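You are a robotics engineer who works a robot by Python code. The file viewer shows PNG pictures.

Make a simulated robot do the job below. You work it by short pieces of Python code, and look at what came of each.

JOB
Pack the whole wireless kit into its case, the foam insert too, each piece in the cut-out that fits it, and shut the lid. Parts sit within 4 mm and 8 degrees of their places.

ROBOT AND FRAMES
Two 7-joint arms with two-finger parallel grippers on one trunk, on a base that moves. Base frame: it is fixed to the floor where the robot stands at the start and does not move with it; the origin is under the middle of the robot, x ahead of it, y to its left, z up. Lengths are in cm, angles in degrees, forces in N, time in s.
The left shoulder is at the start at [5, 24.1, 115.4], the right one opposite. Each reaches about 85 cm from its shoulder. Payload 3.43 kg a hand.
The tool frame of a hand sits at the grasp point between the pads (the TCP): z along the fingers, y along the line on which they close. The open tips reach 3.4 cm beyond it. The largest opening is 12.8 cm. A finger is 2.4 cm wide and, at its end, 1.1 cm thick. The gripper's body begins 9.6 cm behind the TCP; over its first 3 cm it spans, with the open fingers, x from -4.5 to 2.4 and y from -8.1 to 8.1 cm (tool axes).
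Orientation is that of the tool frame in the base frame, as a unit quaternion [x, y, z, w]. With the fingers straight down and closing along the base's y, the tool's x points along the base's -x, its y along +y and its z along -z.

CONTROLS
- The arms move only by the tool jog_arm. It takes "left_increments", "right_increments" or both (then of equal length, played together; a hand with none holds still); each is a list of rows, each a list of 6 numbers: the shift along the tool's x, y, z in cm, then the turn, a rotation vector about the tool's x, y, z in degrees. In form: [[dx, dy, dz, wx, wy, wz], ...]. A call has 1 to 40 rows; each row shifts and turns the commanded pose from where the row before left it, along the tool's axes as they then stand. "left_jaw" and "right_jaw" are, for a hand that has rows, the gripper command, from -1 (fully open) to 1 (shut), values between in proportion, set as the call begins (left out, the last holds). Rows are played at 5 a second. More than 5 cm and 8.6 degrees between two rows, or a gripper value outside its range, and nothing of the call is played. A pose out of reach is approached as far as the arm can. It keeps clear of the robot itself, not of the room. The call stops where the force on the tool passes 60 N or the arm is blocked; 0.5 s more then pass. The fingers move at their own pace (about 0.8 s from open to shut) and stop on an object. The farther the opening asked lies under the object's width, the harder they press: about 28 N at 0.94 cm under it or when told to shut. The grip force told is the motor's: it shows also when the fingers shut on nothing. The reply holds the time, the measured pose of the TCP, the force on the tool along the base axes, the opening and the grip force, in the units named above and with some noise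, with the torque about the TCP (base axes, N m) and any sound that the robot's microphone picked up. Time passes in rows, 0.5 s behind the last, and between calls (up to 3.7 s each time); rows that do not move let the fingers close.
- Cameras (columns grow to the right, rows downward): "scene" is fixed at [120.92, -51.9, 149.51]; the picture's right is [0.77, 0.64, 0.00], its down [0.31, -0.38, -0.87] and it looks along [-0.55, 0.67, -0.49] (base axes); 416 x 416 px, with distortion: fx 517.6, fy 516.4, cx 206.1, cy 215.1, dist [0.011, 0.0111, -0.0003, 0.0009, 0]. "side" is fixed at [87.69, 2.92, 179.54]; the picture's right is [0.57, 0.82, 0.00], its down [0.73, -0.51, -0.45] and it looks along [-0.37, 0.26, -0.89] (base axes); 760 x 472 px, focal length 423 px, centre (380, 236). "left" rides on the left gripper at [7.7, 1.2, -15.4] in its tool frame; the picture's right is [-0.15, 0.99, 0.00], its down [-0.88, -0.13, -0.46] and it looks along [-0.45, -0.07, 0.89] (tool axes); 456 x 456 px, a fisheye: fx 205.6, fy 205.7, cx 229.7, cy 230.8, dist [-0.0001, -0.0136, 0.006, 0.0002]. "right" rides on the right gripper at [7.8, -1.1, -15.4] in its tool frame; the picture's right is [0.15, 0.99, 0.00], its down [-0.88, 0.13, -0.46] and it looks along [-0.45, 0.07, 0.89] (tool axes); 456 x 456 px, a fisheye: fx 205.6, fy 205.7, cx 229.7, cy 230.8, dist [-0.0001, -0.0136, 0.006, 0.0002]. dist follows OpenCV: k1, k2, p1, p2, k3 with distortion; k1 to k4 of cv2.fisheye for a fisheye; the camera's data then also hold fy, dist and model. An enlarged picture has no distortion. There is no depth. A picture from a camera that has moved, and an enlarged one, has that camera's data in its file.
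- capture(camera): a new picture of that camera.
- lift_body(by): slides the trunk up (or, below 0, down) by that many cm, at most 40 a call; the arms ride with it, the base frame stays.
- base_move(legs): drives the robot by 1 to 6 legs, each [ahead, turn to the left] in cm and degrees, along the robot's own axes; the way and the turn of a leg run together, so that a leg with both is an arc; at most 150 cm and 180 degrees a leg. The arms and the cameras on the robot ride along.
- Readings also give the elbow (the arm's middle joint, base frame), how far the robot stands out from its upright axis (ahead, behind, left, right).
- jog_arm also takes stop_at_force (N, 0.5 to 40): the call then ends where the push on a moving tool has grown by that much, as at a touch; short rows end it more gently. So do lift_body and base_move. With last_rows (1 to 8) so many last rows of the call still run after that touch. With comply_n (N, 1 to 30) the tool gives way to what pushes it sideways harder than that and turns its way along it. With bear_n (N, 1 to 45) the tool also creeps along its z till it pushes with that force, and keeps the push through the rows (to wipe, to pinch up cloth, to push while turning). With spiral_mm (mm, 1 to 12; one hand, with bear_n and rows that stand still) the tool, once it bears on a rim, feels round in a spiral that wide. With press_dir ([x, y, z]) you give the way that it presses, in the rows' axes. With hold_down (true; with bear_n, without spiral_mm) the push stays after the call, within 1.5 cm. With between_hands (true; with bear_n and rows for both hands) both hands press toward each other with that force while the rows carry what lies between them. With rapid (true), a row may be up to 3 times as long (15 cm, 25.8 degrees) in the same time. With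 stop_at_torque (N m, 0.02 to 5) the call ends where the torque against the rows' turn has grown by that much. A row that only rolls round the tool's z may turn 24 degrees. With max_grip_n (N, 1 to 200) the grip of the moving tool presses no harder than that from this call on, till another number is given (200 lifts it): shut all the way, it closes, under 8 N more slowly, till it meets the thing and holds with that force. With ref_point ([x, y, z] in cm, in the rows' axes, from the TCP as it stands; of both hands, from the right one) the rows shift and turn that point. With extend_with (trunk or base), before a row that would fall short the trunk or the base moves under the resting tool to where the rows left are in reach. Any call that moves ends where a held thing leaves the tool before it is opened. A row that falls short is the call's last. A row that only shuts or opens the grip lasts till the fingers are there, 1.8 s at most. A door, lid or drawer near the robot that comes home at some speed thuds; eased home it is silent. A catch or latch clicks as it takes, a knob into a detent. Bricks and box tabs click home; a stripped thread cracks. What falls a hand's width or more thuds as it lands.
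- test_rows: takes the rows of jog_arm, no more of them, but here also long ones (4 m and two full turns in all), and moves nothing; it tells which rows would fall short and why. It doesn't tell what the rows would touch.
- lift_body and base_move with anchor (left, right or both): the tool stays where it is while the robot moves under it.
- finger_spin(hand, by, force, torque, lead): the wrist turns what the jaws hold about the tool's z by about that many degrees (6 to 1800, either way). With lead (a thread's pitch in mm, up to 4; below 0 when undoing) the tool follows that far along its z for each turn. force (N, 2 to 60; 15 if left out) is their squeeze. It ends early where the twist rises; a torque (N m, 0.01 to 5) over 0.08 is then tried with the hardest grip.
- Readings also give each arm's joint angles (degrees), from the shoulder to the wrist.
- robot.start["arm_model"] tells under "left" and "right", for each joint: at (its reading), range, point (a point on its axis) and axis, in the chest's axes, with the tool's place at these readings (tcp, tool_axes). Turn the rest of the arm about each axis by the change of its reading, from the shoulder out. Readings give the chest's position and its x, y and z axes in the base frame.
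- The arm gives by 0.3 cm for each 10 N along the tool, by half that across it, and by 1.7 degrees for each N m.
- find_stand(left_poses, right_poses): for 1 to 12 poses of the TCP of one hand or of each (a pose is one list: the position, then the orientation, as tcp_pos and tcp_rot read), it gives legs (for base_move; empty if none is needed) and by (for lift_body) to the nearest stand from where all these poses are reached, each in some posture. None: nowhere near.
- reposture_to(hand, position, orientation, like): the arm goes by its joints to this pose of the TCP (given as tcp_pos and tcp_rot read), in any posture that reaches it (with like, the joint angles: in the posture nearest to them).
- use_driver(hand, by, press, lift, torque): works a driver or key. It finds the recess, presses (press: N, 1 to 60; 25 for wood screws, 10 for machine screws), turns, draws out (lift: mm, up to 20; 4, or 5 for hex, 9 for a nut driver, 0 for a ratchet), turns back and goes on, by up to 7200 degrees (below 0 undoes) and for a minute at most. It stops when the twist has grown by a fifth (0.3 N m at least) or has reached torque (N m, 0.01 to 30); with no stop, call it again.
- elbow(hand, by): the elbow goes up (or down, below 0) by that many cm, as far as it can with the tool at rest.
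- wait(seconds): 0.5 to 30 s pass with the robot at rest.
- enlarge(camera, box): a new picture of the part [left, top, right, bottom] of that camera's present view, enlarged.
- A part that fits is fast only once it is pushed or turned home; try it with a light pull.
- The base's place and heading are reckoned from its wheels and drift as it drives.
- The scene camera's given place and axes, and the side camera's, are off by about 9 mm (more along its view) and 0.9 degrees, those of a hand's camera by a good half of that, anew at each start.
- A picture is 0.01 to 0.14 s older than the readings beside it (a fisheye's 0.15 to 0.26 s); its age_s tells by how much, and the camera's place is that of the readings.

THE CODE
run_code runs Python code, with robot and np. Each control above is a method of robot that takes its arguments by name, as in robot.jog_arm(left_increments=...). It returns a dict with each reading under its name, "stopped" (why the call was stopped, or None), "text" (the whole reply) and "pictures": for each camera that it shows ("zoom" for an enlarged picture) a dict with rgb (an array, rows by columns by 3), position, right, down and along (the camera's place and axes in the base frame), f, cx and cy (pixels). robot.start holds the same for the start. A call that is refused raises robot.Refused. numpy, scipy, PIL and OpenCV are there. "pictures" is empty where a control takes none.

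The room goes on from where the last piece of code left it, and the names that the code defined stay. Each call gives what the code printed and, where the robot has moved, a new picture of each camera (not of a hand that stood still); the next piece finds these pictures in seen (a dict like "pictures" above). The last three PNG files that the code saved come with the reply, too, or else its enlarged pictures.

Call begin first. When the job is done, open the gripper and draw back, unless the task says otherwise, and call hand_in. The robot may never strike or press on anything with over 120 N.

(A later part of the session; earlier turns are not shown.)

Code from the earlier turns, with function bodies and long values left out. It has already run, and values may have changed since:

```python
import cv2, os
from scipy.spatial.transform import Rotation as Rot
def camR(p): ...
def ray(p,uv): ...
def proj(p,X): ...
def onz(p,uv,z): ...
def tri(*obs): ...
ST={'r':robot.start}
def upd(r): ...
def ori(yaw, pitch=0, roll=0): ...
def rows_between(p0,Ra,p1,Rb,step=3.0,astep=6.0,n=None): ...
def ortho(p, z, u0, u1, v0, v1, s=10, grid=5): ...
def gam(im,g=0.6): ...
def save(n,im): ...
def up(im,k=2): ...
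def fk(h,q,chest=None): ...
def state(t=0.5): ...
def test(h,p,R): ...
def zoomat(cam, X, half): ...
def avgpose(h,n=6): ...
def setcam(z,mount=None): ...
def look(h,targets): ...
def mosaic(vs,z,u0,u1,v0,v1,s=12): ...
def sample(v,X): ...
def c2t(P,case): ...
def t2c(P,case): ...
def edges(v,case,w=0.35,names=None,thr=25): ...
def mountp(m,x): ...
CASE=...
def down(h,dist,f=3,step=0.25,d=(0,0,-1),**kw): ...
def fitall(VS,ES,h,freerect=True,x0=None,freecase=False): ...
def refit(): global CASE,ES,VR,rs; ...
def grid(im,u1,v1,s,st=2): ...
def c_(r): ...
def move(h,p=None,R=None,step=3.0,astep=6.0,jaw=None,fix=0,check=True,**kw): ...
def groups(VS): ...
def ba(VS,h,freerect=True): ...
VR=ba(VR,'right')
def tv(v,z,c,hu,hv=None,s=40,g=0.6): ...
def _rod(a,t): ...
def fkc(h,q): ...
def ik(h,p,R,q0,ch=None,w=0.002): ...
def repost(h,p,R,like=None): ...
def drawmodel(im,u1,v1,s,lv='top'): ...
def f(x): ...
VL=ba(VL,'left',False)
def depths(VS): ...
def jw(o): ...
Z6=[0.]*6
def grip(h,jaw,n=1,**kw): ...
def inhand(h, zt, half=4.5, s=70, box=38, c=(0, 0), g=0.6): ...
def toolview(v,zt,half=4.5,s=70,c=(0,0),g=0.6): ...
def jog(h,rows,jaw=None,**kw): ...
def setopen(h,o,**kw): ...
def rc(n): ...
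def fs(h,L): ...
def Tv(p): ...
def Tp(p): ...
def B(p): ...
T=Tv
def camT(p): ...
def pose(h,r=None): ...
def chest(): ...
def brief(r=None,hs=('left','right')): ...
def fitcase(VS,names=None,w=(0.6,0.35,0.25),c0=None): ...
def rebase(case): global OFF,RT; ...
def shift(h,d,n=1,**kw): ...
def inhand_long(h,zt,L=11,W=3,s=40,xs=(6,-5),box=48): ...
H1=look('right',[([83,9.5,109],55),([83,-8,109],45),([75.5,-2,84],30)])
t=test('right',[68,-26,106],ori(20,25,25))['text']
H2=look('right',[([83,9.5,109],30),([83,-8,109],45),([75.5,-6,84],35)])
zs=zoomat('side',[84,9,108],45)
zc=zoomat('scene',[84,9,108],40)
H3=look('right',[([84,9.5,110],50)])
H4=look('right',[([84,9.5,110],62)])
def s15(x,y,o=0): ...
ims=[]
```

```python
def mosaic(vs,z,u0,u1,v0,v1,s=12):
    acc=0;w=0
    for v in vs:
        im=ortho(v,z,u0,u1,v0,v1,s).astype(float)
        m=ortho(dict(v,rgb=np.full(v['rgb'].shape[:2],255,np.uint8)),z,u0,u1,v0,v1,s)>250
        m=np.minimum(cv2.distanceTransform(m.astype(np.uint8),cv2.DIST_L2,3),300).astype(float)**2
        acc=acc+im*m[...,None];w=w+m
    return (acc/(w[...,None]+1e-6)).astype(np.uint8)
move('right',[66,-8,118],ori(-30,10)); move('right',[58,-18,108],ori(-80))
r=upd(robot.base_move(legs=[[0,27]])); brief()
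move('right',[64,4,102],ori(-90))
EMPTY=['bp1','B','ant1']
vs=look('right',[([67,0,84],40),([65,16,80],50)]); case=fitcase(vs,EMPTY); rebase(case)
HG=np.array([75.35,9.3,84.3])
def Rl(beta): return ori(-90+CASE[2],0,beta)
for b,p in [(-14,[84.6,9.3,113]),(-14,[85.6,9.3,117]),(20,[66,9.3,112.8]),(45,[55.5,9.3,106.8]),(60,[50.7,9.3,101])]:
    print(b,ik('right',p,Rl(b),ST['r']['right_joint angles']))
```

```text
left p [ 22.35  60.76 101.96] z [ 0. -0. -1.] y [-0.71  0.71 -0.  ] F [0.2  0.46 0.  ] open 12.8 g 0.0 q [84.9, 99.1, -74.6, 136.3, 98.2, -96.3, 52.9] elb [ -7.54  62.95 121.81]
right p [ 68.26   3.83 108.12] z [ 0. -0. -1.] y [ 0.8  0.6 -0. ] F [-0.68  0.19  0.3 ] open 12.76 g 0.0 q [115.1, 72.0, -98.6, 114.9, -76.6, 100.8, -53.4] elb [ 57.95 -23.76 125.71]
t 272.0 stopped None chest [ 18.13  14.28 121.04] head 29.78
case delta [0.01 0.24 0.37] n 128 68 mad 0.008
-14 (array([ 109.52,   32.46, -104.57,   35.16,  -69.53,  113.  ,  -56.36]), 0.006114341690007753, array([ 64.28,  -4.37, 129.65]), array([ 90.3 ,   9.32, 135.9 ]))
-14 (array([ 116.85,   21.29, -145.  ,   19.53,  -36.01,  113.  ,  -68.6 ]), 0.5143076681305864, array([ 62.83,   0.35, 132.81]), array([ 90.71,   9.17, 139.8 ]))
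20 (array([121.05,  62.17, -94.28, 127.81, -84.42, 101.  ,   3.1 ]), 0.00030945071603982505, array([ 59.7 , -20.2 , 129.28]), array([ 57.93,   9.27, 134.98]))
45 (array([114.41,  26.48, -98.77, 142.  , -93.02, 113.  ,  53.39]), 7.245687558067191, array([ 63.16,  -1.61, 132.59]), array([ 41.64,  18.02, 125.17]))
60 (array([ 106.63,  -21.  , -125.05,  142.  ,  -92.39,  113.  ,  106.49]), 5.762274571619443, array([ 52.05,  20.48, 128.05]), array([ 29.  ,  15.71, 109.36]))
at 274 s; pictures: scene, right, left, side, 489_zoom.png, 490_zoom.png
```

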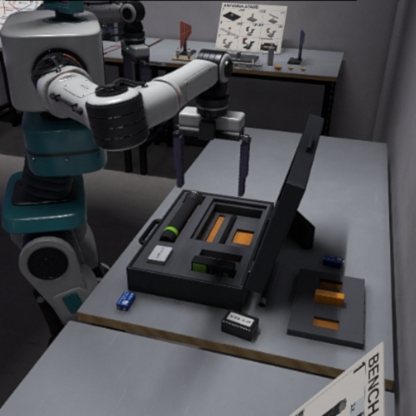

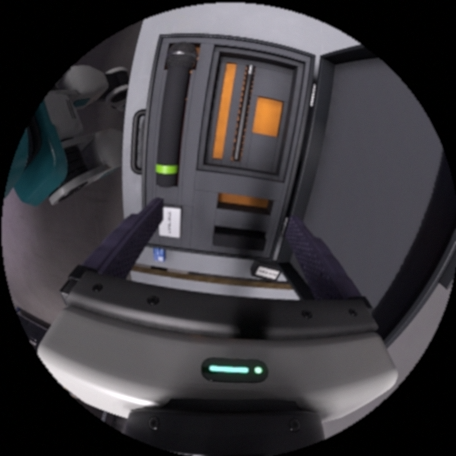

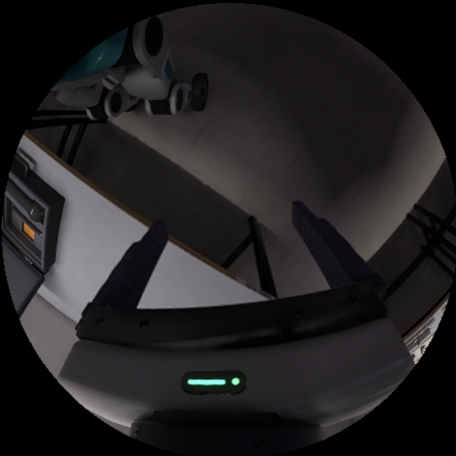

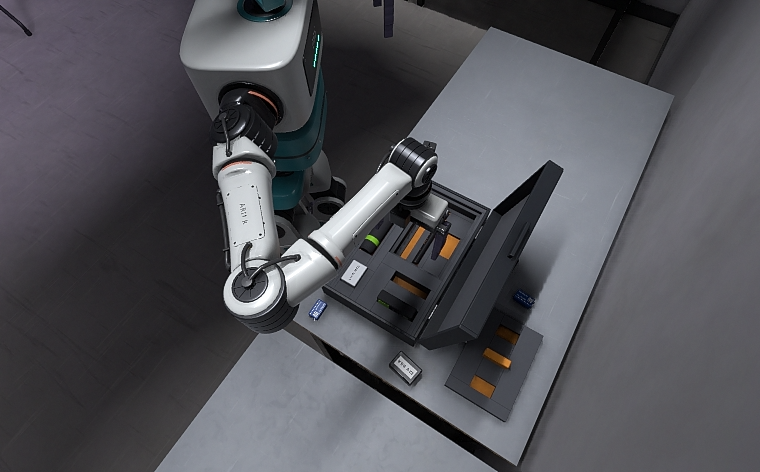

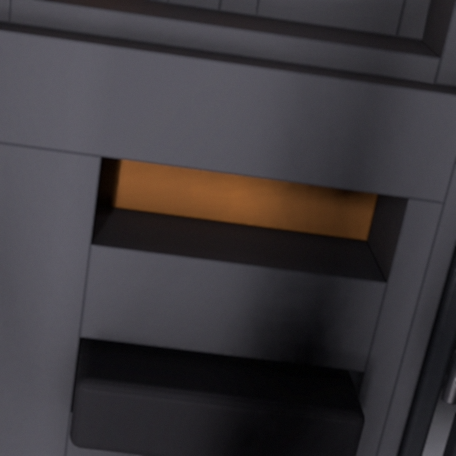

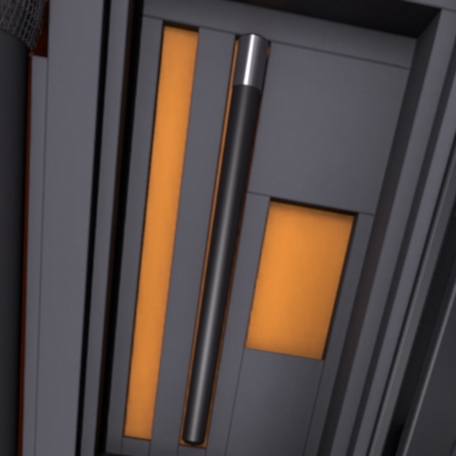

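```python
move('right',[68,6,116],Rl(10),jaw=jw(4)); 
move('right',[84,9.3,116.8],Rl(0)); brief(hs='right')
print(test('right',[84.3,9.3,113.2],Rl(-7))['text'])
def planev(v,vv,c,half=4,s=80,g=0.5):
    # side view rectified on the plane v=vv (right = +u, up = +z)
    u0=np.floor(c[0]-half); z1=np.ceil(c[1]+half); us=u0+np.arange(0,2*half,1/s); zs=z1-np.arange(0,2*half,1/s)
    U,Z=np.meshgrid(us,zs); uv=proj(v,np.c_[U.ravel(),np.full(U.size,vv),Z.ravel()]).reshape(*U.shape,2).astype(np.float32)
    im=gam(cv2.remap(v['rgb'],uv[...,0],uv[...,1],cv2.INTER_CUBIC),g).copy()
    for k in range(int(2*half)+1):
        cv2.line(im,(k*s,0),(k*s,12),(255,255,0),1); cv2.putText(im,str(int(u0+k)),(k*s-8,26),0,0.4,(255,255,0),1)
        cv2.line(im,(0,k*s),(12,k*s),(255,255,0),1); cv2.putText(im,str(int(z1-k)),(14,k*s+4),0,0.4,(255,255,0),1)
    return im
H5=look('right',[([83.7,11,110],36),([83.7,-6,109],40)])
save('a',np.hstack([up(gam(v['rgb'],0.45),1.5) for v in H5]))
```

```text
right p [ 83.81   9.29 116.89] z [-0.  0. -1.] y [ 1.    0.01 -0.  ] F [-0.25 -0.33  0.6 ] open 3.99 g 0.0 q [114.1, 43.2, -95.6, 60.5, -79.8, 108.1, -42.4] elb [ 63.65 -10.47 130.69]
t 277.6 stopped None chest [ 18.11  14.31 121.3 ] head 29.41
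every row is in reach
at 278 s; pictures: scene, right, side, a.png
```

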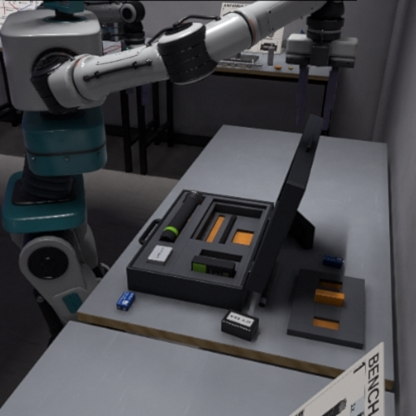

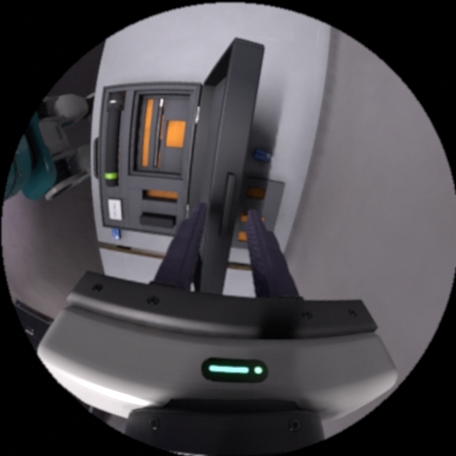

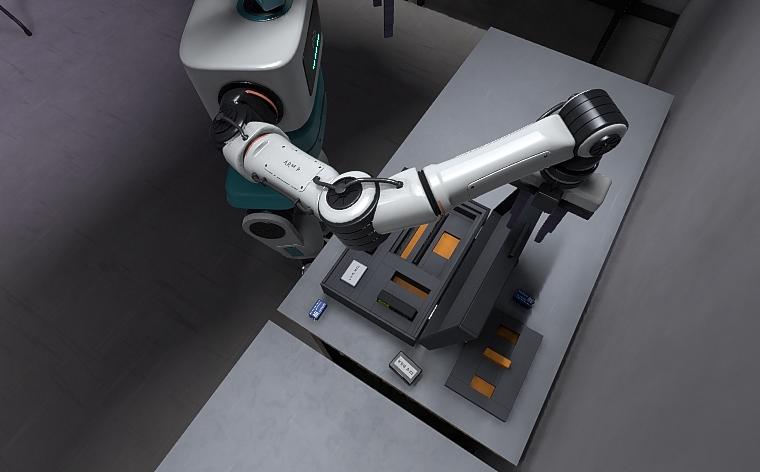

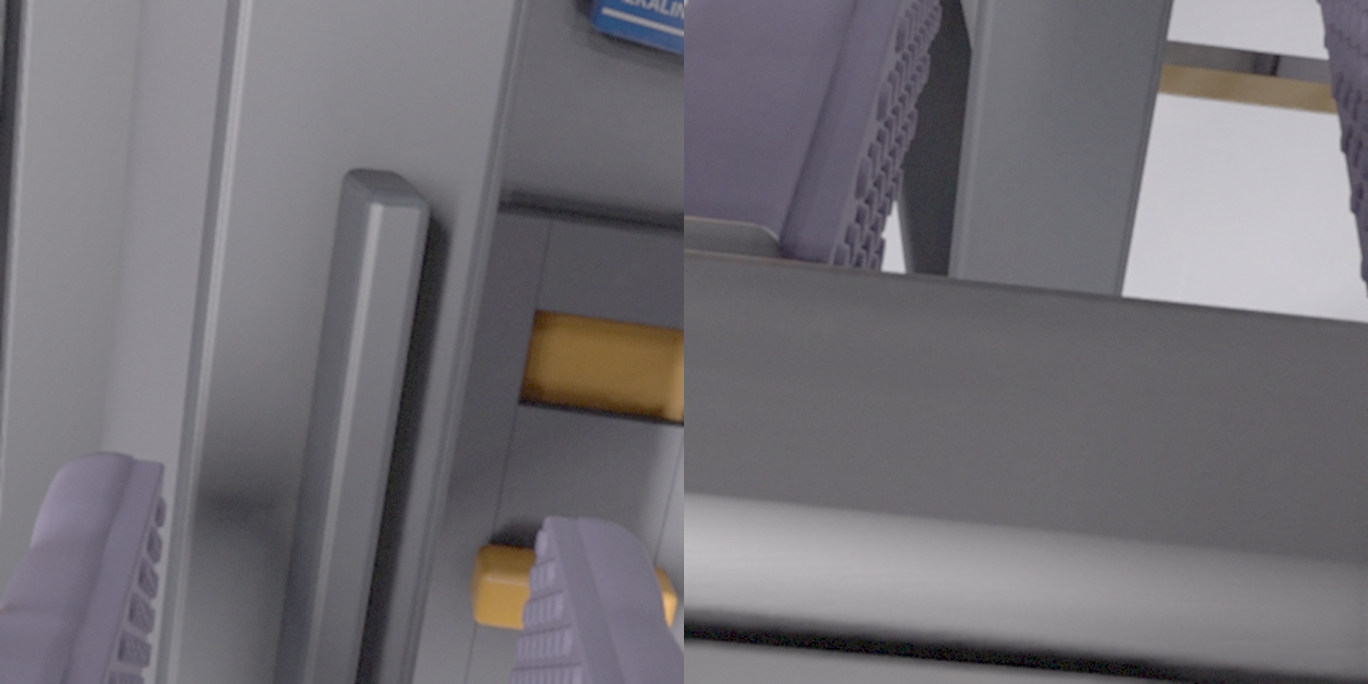

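```python
H6=look('right',[([83.7,29,109],30)])
save('a',np.hstack([planev(H5[0],13.25,(83.7,110),4,80,0.45),tv(H5[0],110.6,(83.7,11),4,s=80,g=0.45)]))
save('b',planev(H6[0],29.0,(82,106),7,50,0.45))
```

```text
at 279 s; pictures: scene, side, a.png, b.png
```

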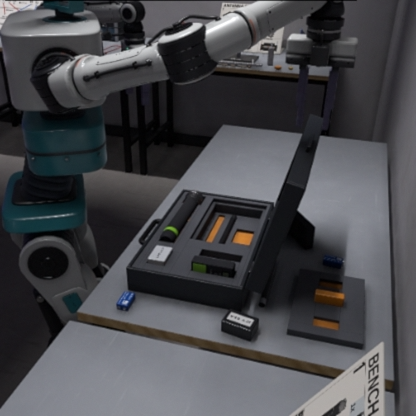

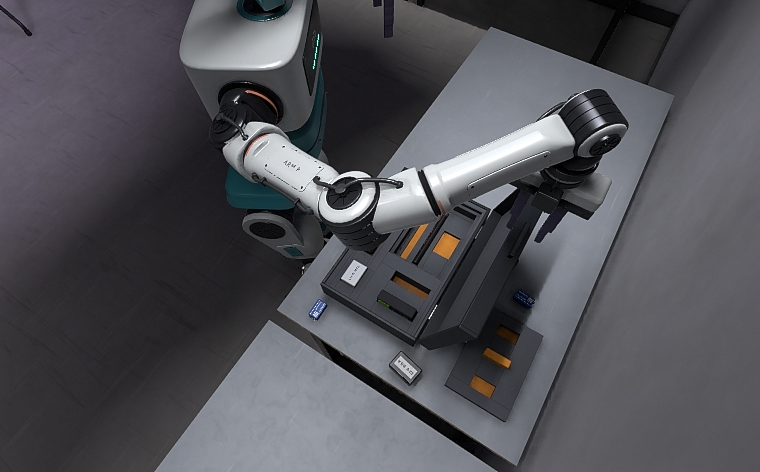

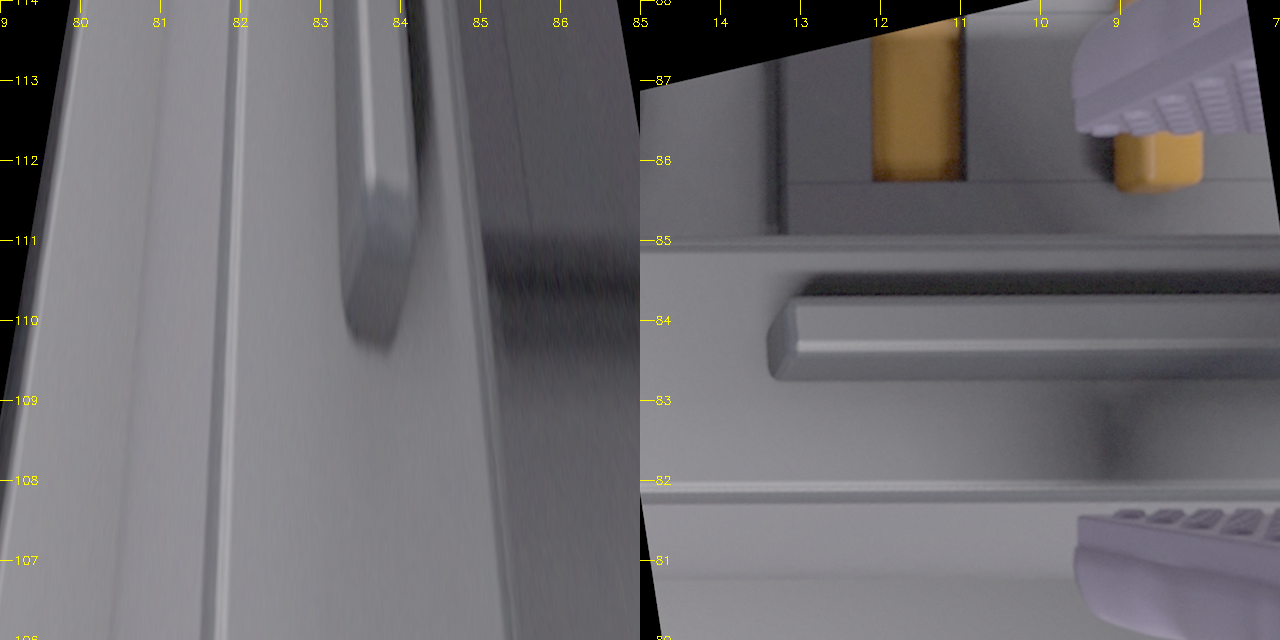

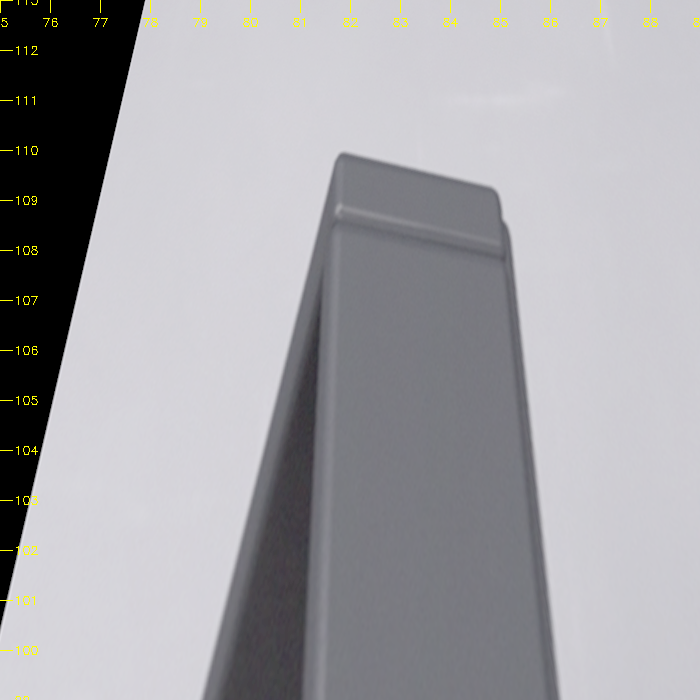

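```python
HG=np.array([75.48,9.3,84.33]); TABT=1.92
def lidpose(phi,s,gam_=0,t=None,hg=None):
    # pose of the TCP with the fingertips' middle at (s,t) in the lid's frame
    hg=HG if hg is None else hg; t=TABT if t is None else t; a=np.radians(phi)
    tip=hg+s*np.array([-np.cos(a),0,np.sin(a)])+t*np.array([np.sin(a),0,np.cos(a)])
    R=Rl(90-phi-gam_); return tip-R.apply([0,0,3.4]),R
def lidcoords(phi,h='right'):
    P,R=pose(h); d=P+R.apply([0,0,3.4])-HG; a=np.radians(phi)
    return d@[-np.cos(a),0,np.sin(a)],d@[np.sin(a),0,np.cos(a)]
p,R=lidpose(103.8,28.4,-6.8); move('right',p,R,jaw=jw(2.2),step=1,astep=3,fix=1); brief(hs='right')
r=down('right',2.3,f=3,step=0.12,d=(-0.2385,0,-0.971)); print(r['stopped'],lidcoords(103.8),T(r['right_wrist_force']))
shift('right',[0.2385*0.15,0,0.971*0.15]); print(lidcoords(103.8))
setopen('right',1.5)
v=look('right',[(pose('right')[0]+[0,1,-3],30)])[0]
zc=zoomat('scene',[84,9,110],30)
save('a',np.hstack([up(gam(v['rgb'],0.4),1.5),cv2.resize(gam(zc['rgb'],0.5),(684,684),interpolation=cv2.INTER_CUBIC)]))
```

```text
right p [ 84.58   9.18 114.9 ] z [-0.12  0.   -0.99] y [ 0.99  0.   -0.12] F [-0.04 -0.09 -0.2 ] open 2.24 g 0.1 q [110.5, 38.8, -95.9, 48.9, -77.8, 110.7, -48.8] elb [ 64.06  -7.87 130.03]
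t 280.4 stopped None chest [ 18.13  14.33 121.3 ] head 29.41
stopped in row 18 (right hand): the force on the tool changed by as much as was asked; the commanded pose now lies on the row's line, as far along as the tool got (np.float64(26.71088230031486), np.float64(2.121804357948207)) [ 0.11 -0.49  1.1 ]
(np.float64(26.69259240973776), np.float64(1.9634955819025137))
ask 1.5 open 1.51 g 0.0 F [-0.01  0.05  0.36] p [ 84.16   9.11 113.18]
at 287 s; pictures: scene, right, side, a.png
```

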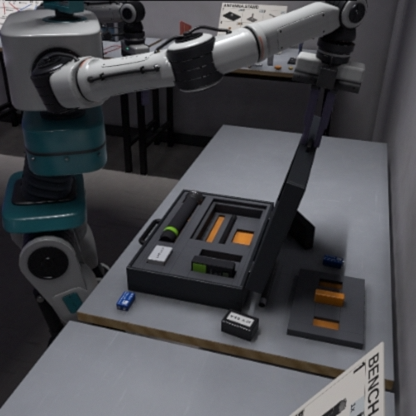

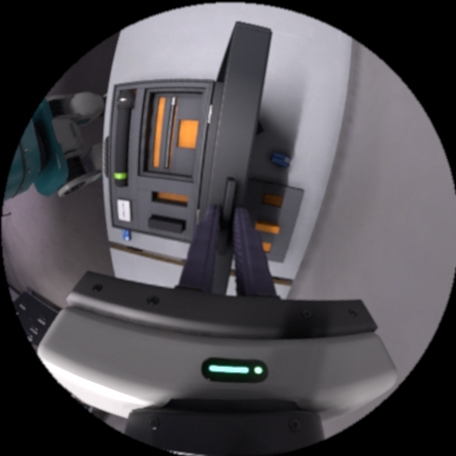

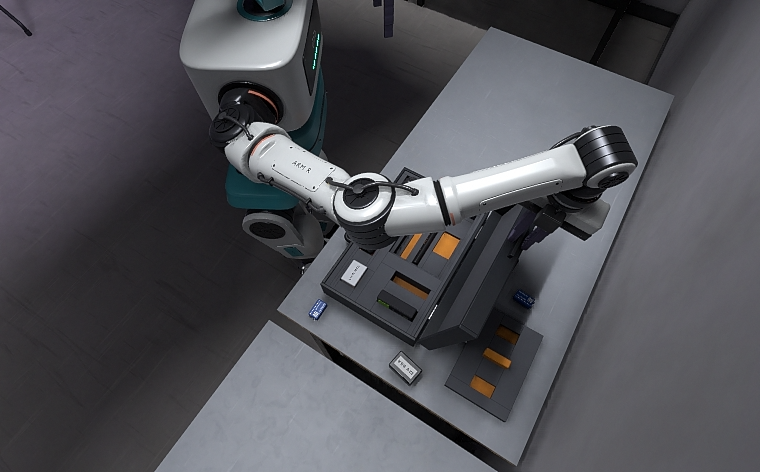

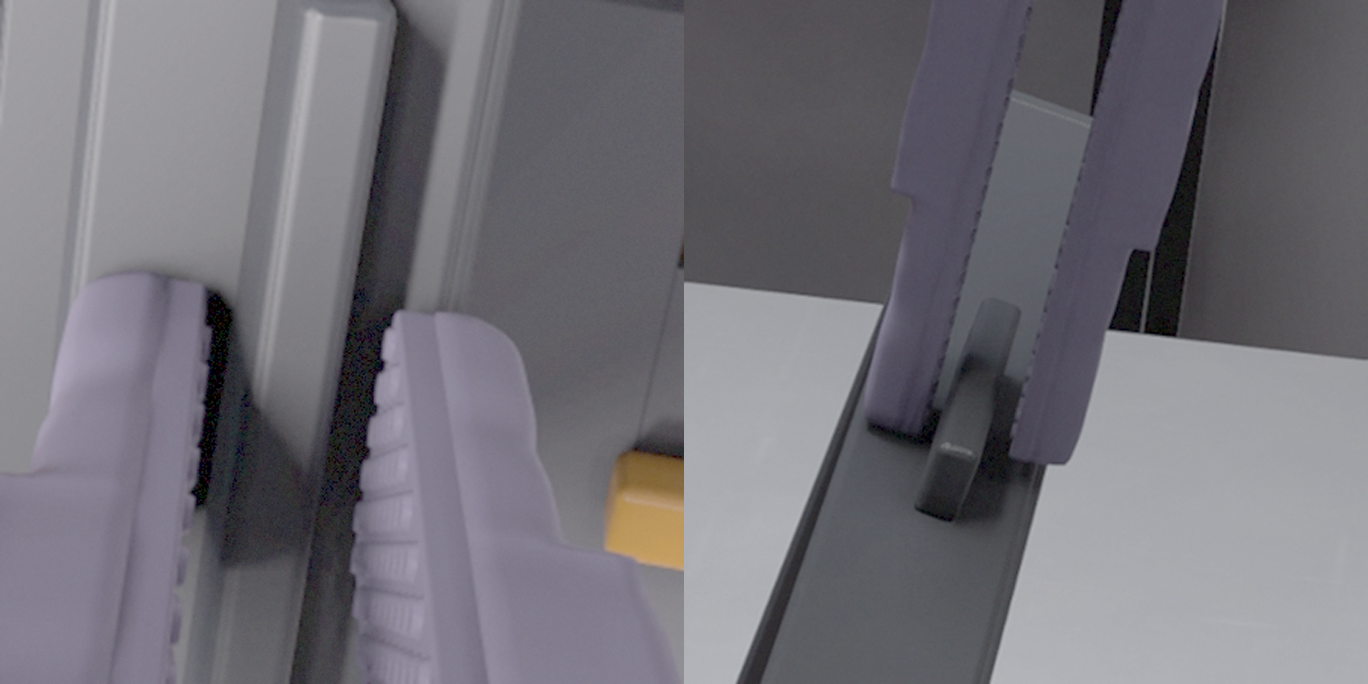

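```python
def path(h,wps,jaw=None,check=True,**kw):
    p,R=pose(h); rows=[]
    for p1,R1 in wps:
        rows+=rows_between(p,R,p1,R1,3,6); p,R=np.array(p1,float),R1
    if check:
        t=robot.test_rows(**{h+'_increments':rows})['text']
        if 'every row' not in t: raise Exception(t)
    return jog(h,rows+[Z6]*3,jaw,**kw)
def arc(a,b,s=26.72,g=lambda phi:0,f=10,h='right',t=None,dphi=1.0):
    n=int(np.ceil(abs(b-a)/dphi)); r=path(h,[lidpose(x,s,g(x),t) for x in np.linspace(a,b,n+1)[1:]],stop_at_force=f)
    F=T(r.get(h+'_mean force',r[h+'_wrist_force'])); x=np.radians(b)
    print('phi',b,'s,t',np.array(lidcoords(b,h)),'F rad,tan,v',np.array([F@[-np.cos(x),0,np.sin(x)],F@[np.sin(x),0,np.cos(x)],F[1]]),r['stopped'],r[h+'_joint angles']); return r
setopen('right',1.1)
g0=lambda phi:-max(0,phi-90)*6.8/13.8
for a,b in [(103.8,98),(98,90),(90,82),(82,74),(74,66)]:
    r=arc(a,b,g=g0)
    if r['stopped']: break
def lidlook(h='right'):
    P,R=pose(h); v=look(h,[(P+R.apply([1,0,3]),30)])[0]
    zc=zoomat('scene',P+R.apply([0,0,3]),30)
    save('a',np.hstack([up(gam(v['rgb'],0.4),1.5),cv2.resize(gam(zc['rgb'],0.5),(684,684),interpolation=cv2.INTER_CUBIC)]))
lidlook()
```

```text
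ask 1.1 open 1.13 g 0.1 F [-0.11 -0.13 -0.19] p [ 84.17   9.11 113.18]
phi 98 s,t [26.81  2.02] F rad,tan,v [-0.2   1.    0.58] None [111.0, 46.4, -94.6, 67.2, -77.3, 108.0, -38.2]
phi 90 s,t [26.74  1.77] F rad,tan,v [0.37 0.68 0.06] None [113.1, 53.2, -93.1, 84.4, -77.4, 106.3, -27.8]
phi 82 s,t [26.66  1.95] F rad,tan,v [ 0.2  -0.16  0.25] None [115.3, 58.4, -91.9, 102.6, -80.7, 103.9, -16.2]
phi 74 s,t [26.74  1.83] F rad,tan,v [-0.08 -0.08  0.29] None [116.8, 61.4, -90.7, 118.2, -83.6, 103.1, -4.9]
phi 66 s,t [26.64  2.  ] F rad,tan,v [-0.21 -0.32  0.14] None [120.1, 61.8, -92.5, 133.0, -87.4, 102.0, 7.9]
at 300 s; pictures: scene, right, side, a.png
```

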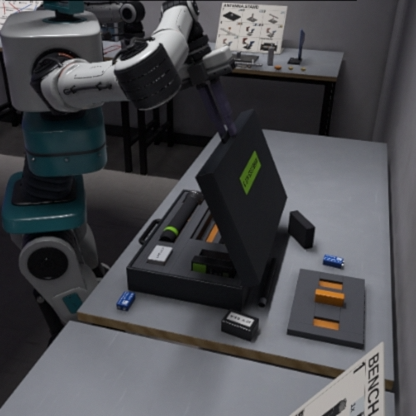

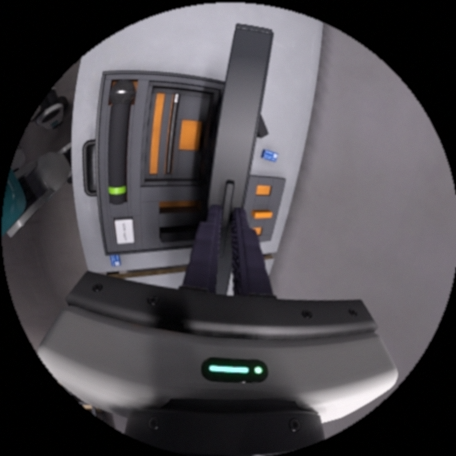

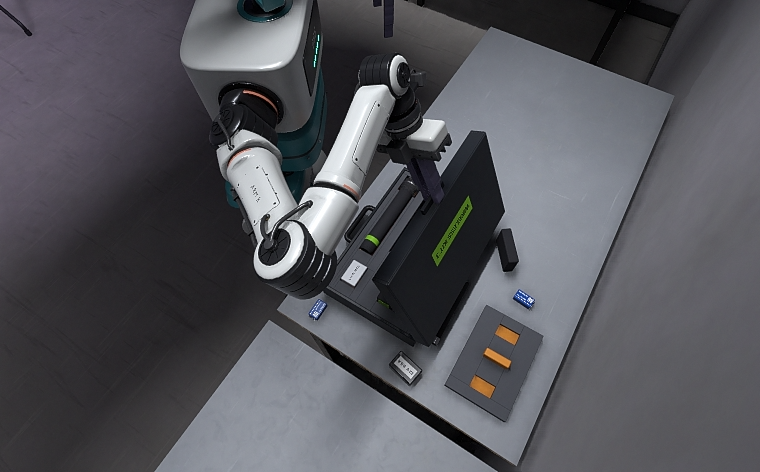

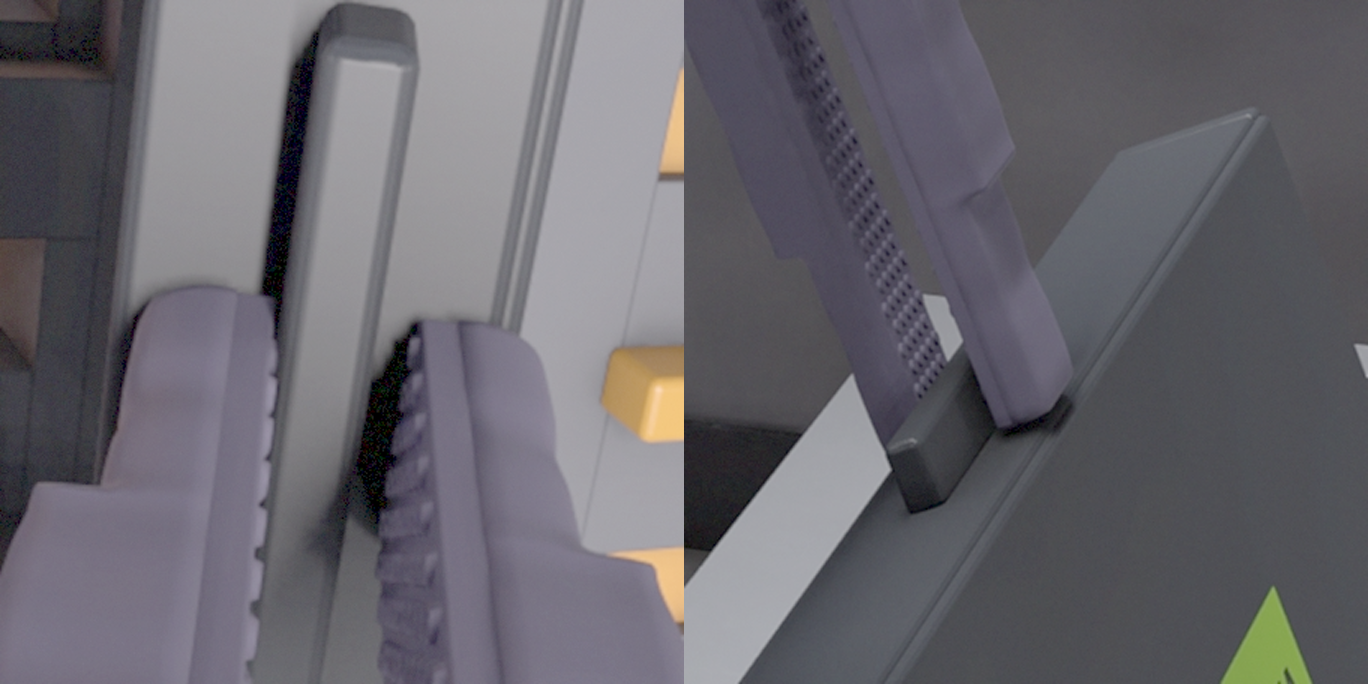

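```python
print(fs('right',[lidpose(x,26.72) for x in (66,50,35,20,10,0)]))
def ik2(h,p,R,q0,cp,head,w=0.002):
    cR=Rot.from_euler('z',head,degrees=True)
    q,e,el,wr=ik(h,cR.inv().apply(np.array(p)-cp),cR.inv()*R,q0,ch=[0,0,0],w=w)
    return q,round(e,2),el,wr
for back,head in [(20,29.4),(25,29.4),(30,29.4)]:
    cp=chest()[0]-back*np.array([np.cos(np.radians(29.4)),np.sin(np.radians(29.4)),0]); q=ST['r']['right_joint angles']; print(back,cp)
    for x in (66,50,35,20,10,0):
        q,e,el,wr=ik2('right',*lidpose(x,26.72),q,cp,head); print(x,q.round(),e,el.round(),wr.round())
```

```text
legs: [[0.0, -56.3], [-27.04, 0.0], [0.0, 56.3]]
by: 0.0
20 [  0.79   4.56 120.92]
66 [112.  41. -98.  88. -97.  91. -16.] 0.0 [ 28. -43.   9.] [ 50. -23.  13.]
50 [ 110.   44. -101.  118. -116.   94.   11.] 0.0 [ 27. -44.   8.] [ 39. -16.   6.]
35 [ 101.   35. -111.  132. -137.  107.   35.] 0.0 [ 31. -40.   4.] [ 30. -12.  -4.]
20 [ 102.    6. -139.  129. -138.  113.   73.] 0.0 [ 36. -26.   5.] [ 24.  -8. -16.]
10 [  96.   -7. -145.  119. -131.  113.   81.] 3.55 [ 36. -19.   2.] [ 24.  -5. -22.]
0 [  81.   -2. -145.  102. -148.  113.   71.] 8.68 [ 35. -22.  -6.] [ 27.  -5. -30.]
25 [ -3.56   2.11 120.92]
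66 [110.  34. -98.  72. -97.  88. -24.] 0.0 [ 30. -40.   9.] [ 55. -23.  13.]
50 [ 108.   40. -102.  106. -117.   89.    5.] 0.0 [ 29. -43.   7.] [ 44. -16.   6.]
35 [ 101.   35. -110.  123. -139.  100.   29.] 0.0 [ 31. -40.   4.] [ 35. -12.  -4.]
20 [  94.   18. -129.  122. -152.  113.   53.] 0.0 [ 35. -32.   1.] [ 29.  -8. -16.]
10 [  92.   -0. -145.  112. -145.  113.   71.] 1.31 [ 36. -23.  -1.] [ 27.  -7. -24.]
0 [  76.    1. -145.   94. -159.  113.   65.] 5.26 [ 35. -24.  -9.] [ 29.  -6. -33.]
30 [ -7.92  -0.35 120.92]
66 [107.  24. -99.  53. -97.  85. -33.] 0.0 [ 33. -35.   8.] [ 60. -23.  13.]
50 [ 106.   35. -102.   94. -117.   85.   -1.] 0.0 [ 31. -40.   7.] [ 49. -16.   6.]
35 [ 100.   33. -110.  112. -139.   94.   23.] 0.0 [ 32. -39.   4.] [ 40. -12.  -4.]
20 [  89.   23. -121.  113. -160.  108.   40.] 0.0 [ 34. -34.  -2.] [ 34.  -8. -16.]
10 [  84.   10. -136.  104. -162.  113.   55.] 0.0 [ 35. -28.  -5.] [ 32.  -7. -25.]
0 [  75.    0. -145.   87. -162.  113.   63.] 1.54 [ 35. -23. -10.] [ 32.  -6. -34.]
at 300 s; pictures: scene, side
```

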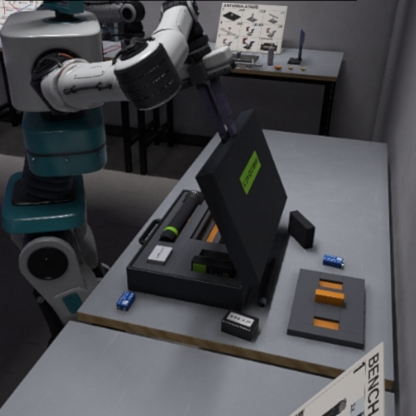

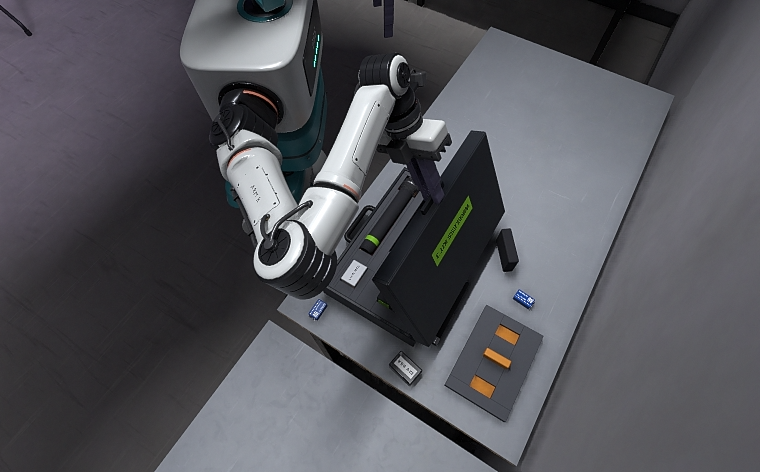

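```python
r=arc(66,65.5,s=26.82)
def tabview(h='right',g=0.4):
    # the tab's end as seen in the tool frame: right = tool +y, down = tool +z
    P,R=pose(h); v=look(h,[(P+R.apply([3,0,3]),26)])[0]
    return gam(v['rgb'],g)
ims=[tabview()]
for d in (-6,-8):
    r=upd(robot.base_move(legs=[[d,0]],anchor='right')); print(r['stopped'],np.array(lidcoords(65.5)),T(r['right_wrist_force'])); ims.append(tabview())
brief(); save('a',np.hstack(ims))
```

```text
phi 65.5 s,t [26.92  1.84] F rad,tan,v [ 0.02 -0.68  0.13] None [120.3, 61.7, -92.2, 133.6, -86.9, 102.2, 8.5]
None [26.87  1.84] [-1.51 -0.21  0.3 ]
None [26.81  1.73] [0.28 0.64 0.3 ]
left p [ 10.46  53.99 101.89] z [ 0. -0. -1.] y [-0.7   0.71 -0.  ] F [-0.98 -0.   -0.6 ] open 12.8 g 0.1 q [84.9, 99.1, -74.6, 136.3, 98.3, -96.4, 53.0] elb [-19.17  56.41 121.84]
right p [ 64.56   9.25 112.48] z [ 0.41  0.   -0.91] y [0.91 0.   0.41] F [ 0.05 -0.13 -0.3 ] open 1.12 g 0.5 q [112.2, 48.8, -94.4, 104.3, -97.2, 95.8, -7.5] elb [ 51.09 -20.04 129.31]
t 306.6 stopped None chest [  6.02   7.38 120.98] head 29.81
at 307 s; pictures: scene, left, side, a.png
```

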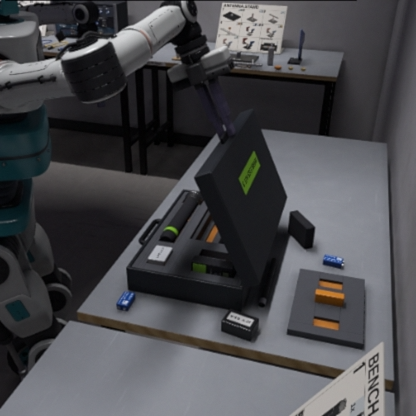

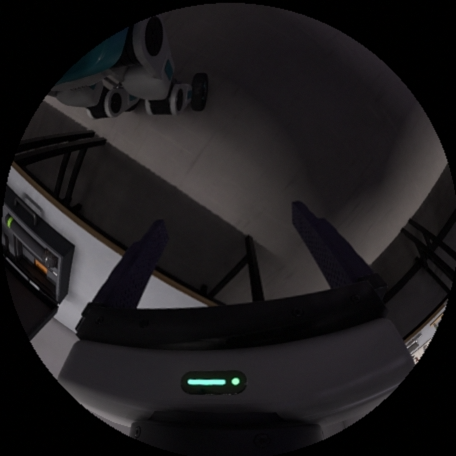

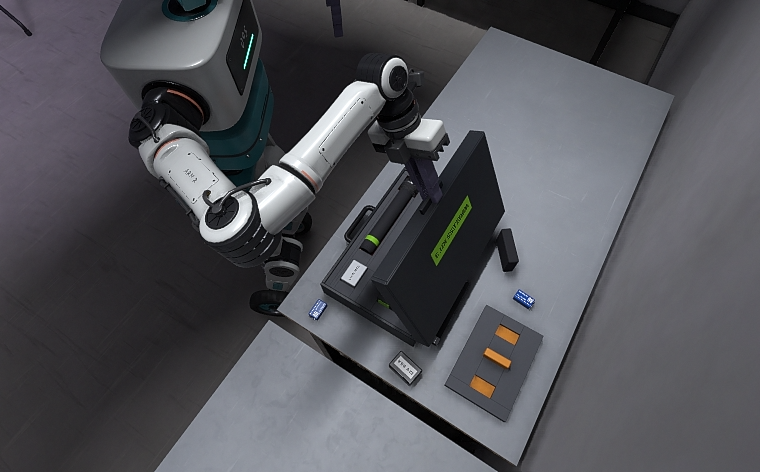

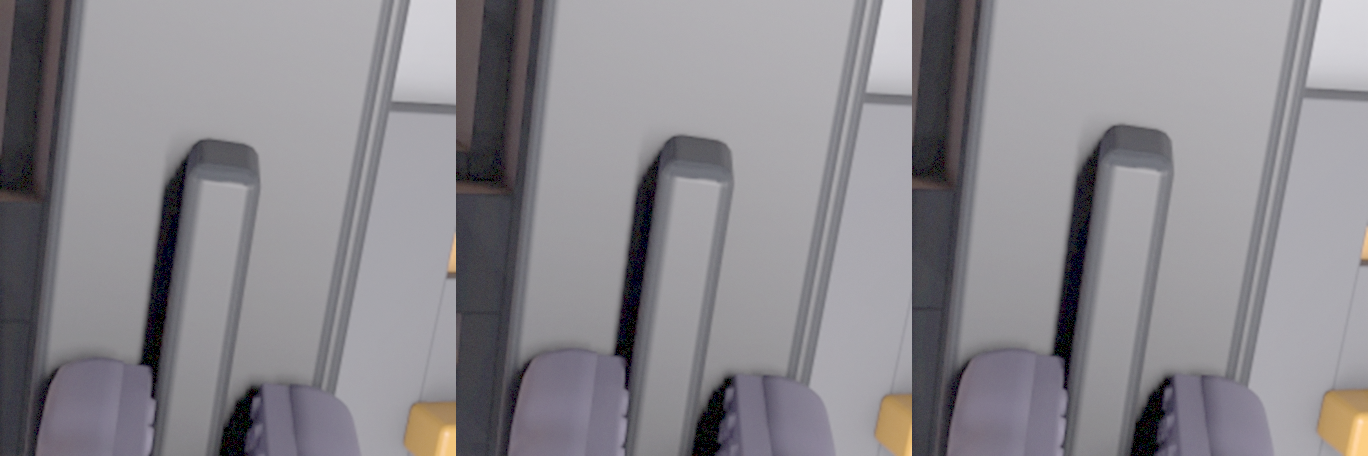

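```python
r=upd(robot.base_move(legs=[[-8,0]],anchor='right')); print(r['stopped'],np.array(lidcoords(65.5)),T(r['right_wrist_force']))
ims=[tabview()]
r=arc(65.5,55,s=26.82)
r=upd(robot.base_move(legs=[[-9,0]],anchor='right')); print(r['stopped'],np.array(lidcoords(55)),T(r['right_wrist_force']))
ims.append(tabview())
r=arc(55,45,s=26.82); ims.append(tabview())
save('b',np.hstack(ims)); lidlook(); brief()
p,R=pose('right'); rows=[]
for x in np.arange(44,-1,-2.):
    p1,R1=lidpose(x,26.8); rows+=rows_between(p,R,p1,R1,3,6); p,R=p1,R1
print(len(rows),robot.test_rows(right_increments=rows)['text'])
```

```text
None [26.87  1.8 ] [-1.16 -0.91  0.2 ]
phi 55 s,t [26.75  1.86] F rad,tan,v [ 0.11 -0.97  0.31] None [108.3, 42.8, -97.6, 105.0, -110.8, 91.5, -0.1]
None [26.87  1.97] [-1.35  0.16  0.  ]
phi 45 s,t [26.86  1.75] F rad,tan,v [ 1.22 -1.23 -0.15] None [102.9, 34.7, -102.1, 99.0, -125.1, 87.3, 5.6]
left p [ -4.28  45.61 101.96] z [ 0. -0. -1.] y [-0.7   0.71 -0.  ] F [-0.02  0.45  0.4 ] open 12.8 g 0.0 q [84.9, 99.1, -74.6, 136.3, 98.3, -96.4, 53.0] elb [-34.33  48.01 121.86]
right p [ 55.34   9.23 106.98] z [ 0.7  -0.   -0.71] y [0.71 0.   0.7 ] F [-1.77 -1.3   0.2 ] open 1.14 g 0.3 q [102.9, 34.7, -102.1, 99.0, -125.1, 87.3, 5.5] elb [ 38.16 -20.57 126.24]
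t 319.2 stopped None chest [ -8.88  -1.1  120.98] head 29.51
23 every row is in reach
at 319 s; pictures: scene, right, left, side, b.png, a.png
```

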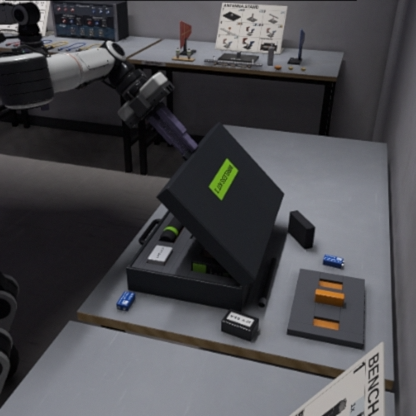

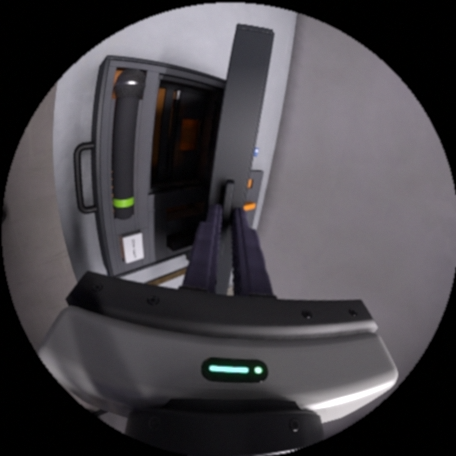

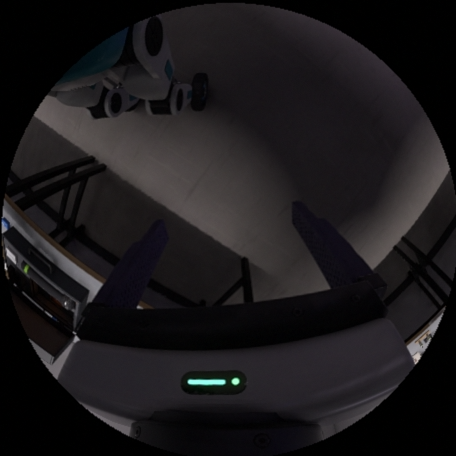

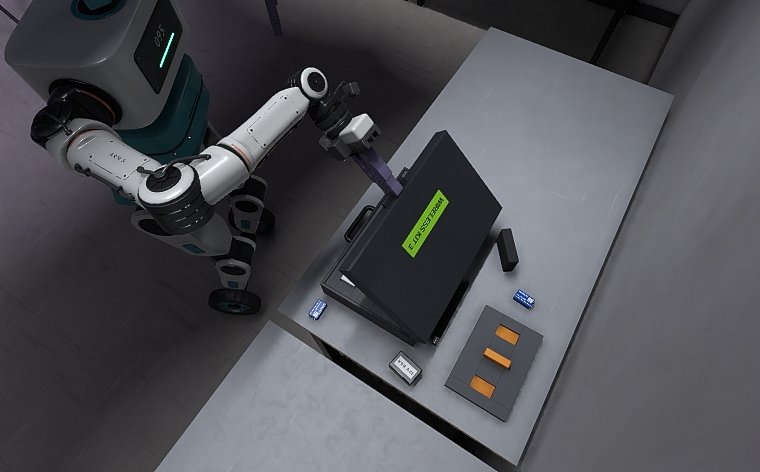

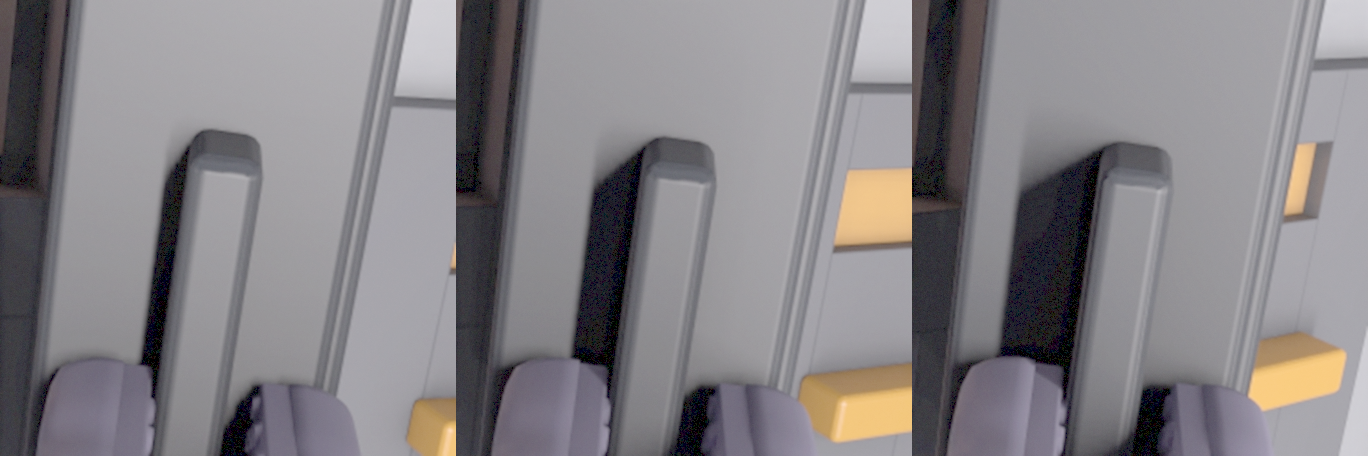

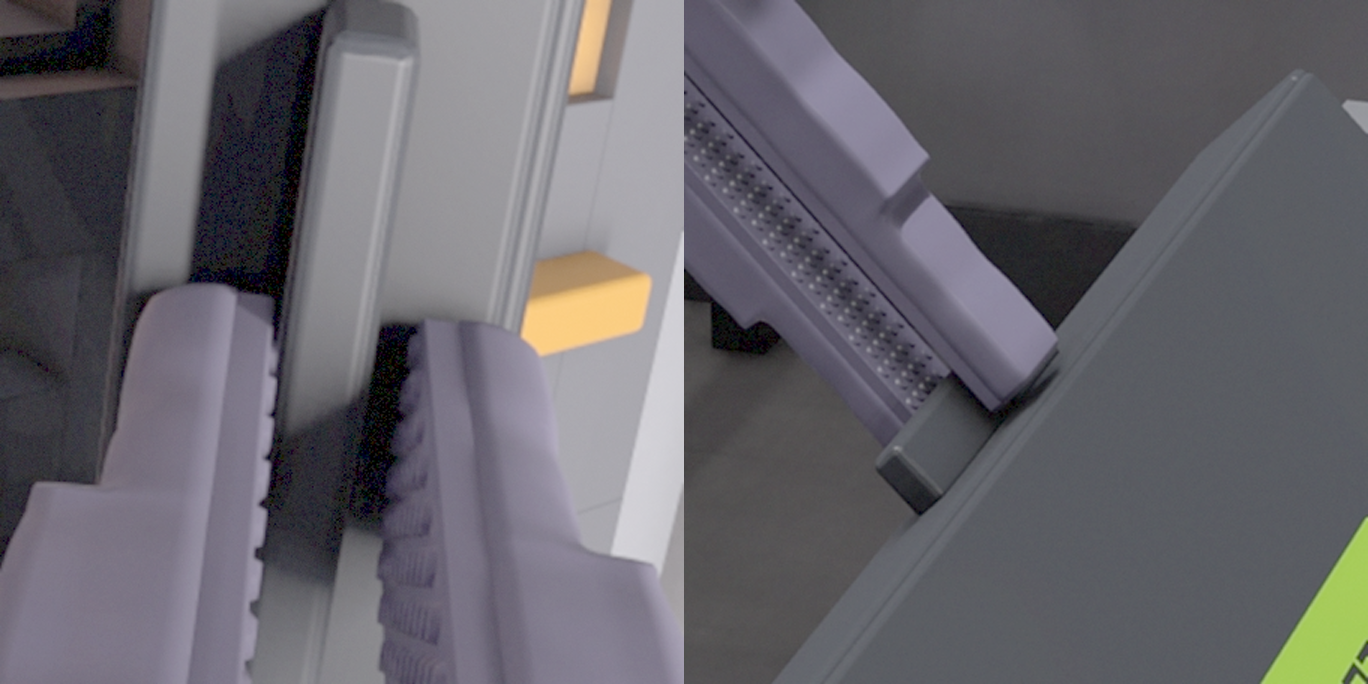

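```python
ims=[]
for a,b in [(45,30),(30,15),(15,4)]:
    r=arc(a,b,s=26.8,f=6); ims.append(tabview())
    if r['stopped']: break
save('b',np.hstack(ims)); lidlook()
```

```text
phi 30 s,t [26.65  1.91] F rad,tan,v [ 0.01 -1.9  -0.43] None [95.3, 30.0, -111.7, 112.3, -147.6, 97.3, 27.4]
phi 15 s,t [26.81  1.75] F rad,tan,v [-0.27 -2.51  0.48] None [91.0, 12.7, -133.7, 107.7, -156.2, 107.1, 52.7]
phi 4 s,t [26.75  2.05] F rad,tan,v [-0.06 -2.25 -0.22] None [80.1, 2.4, -143.5, 94.0, -159.8, 113.1, 62.0]
at 332 s; pictures: scene, right, side, b.png, a.png
```

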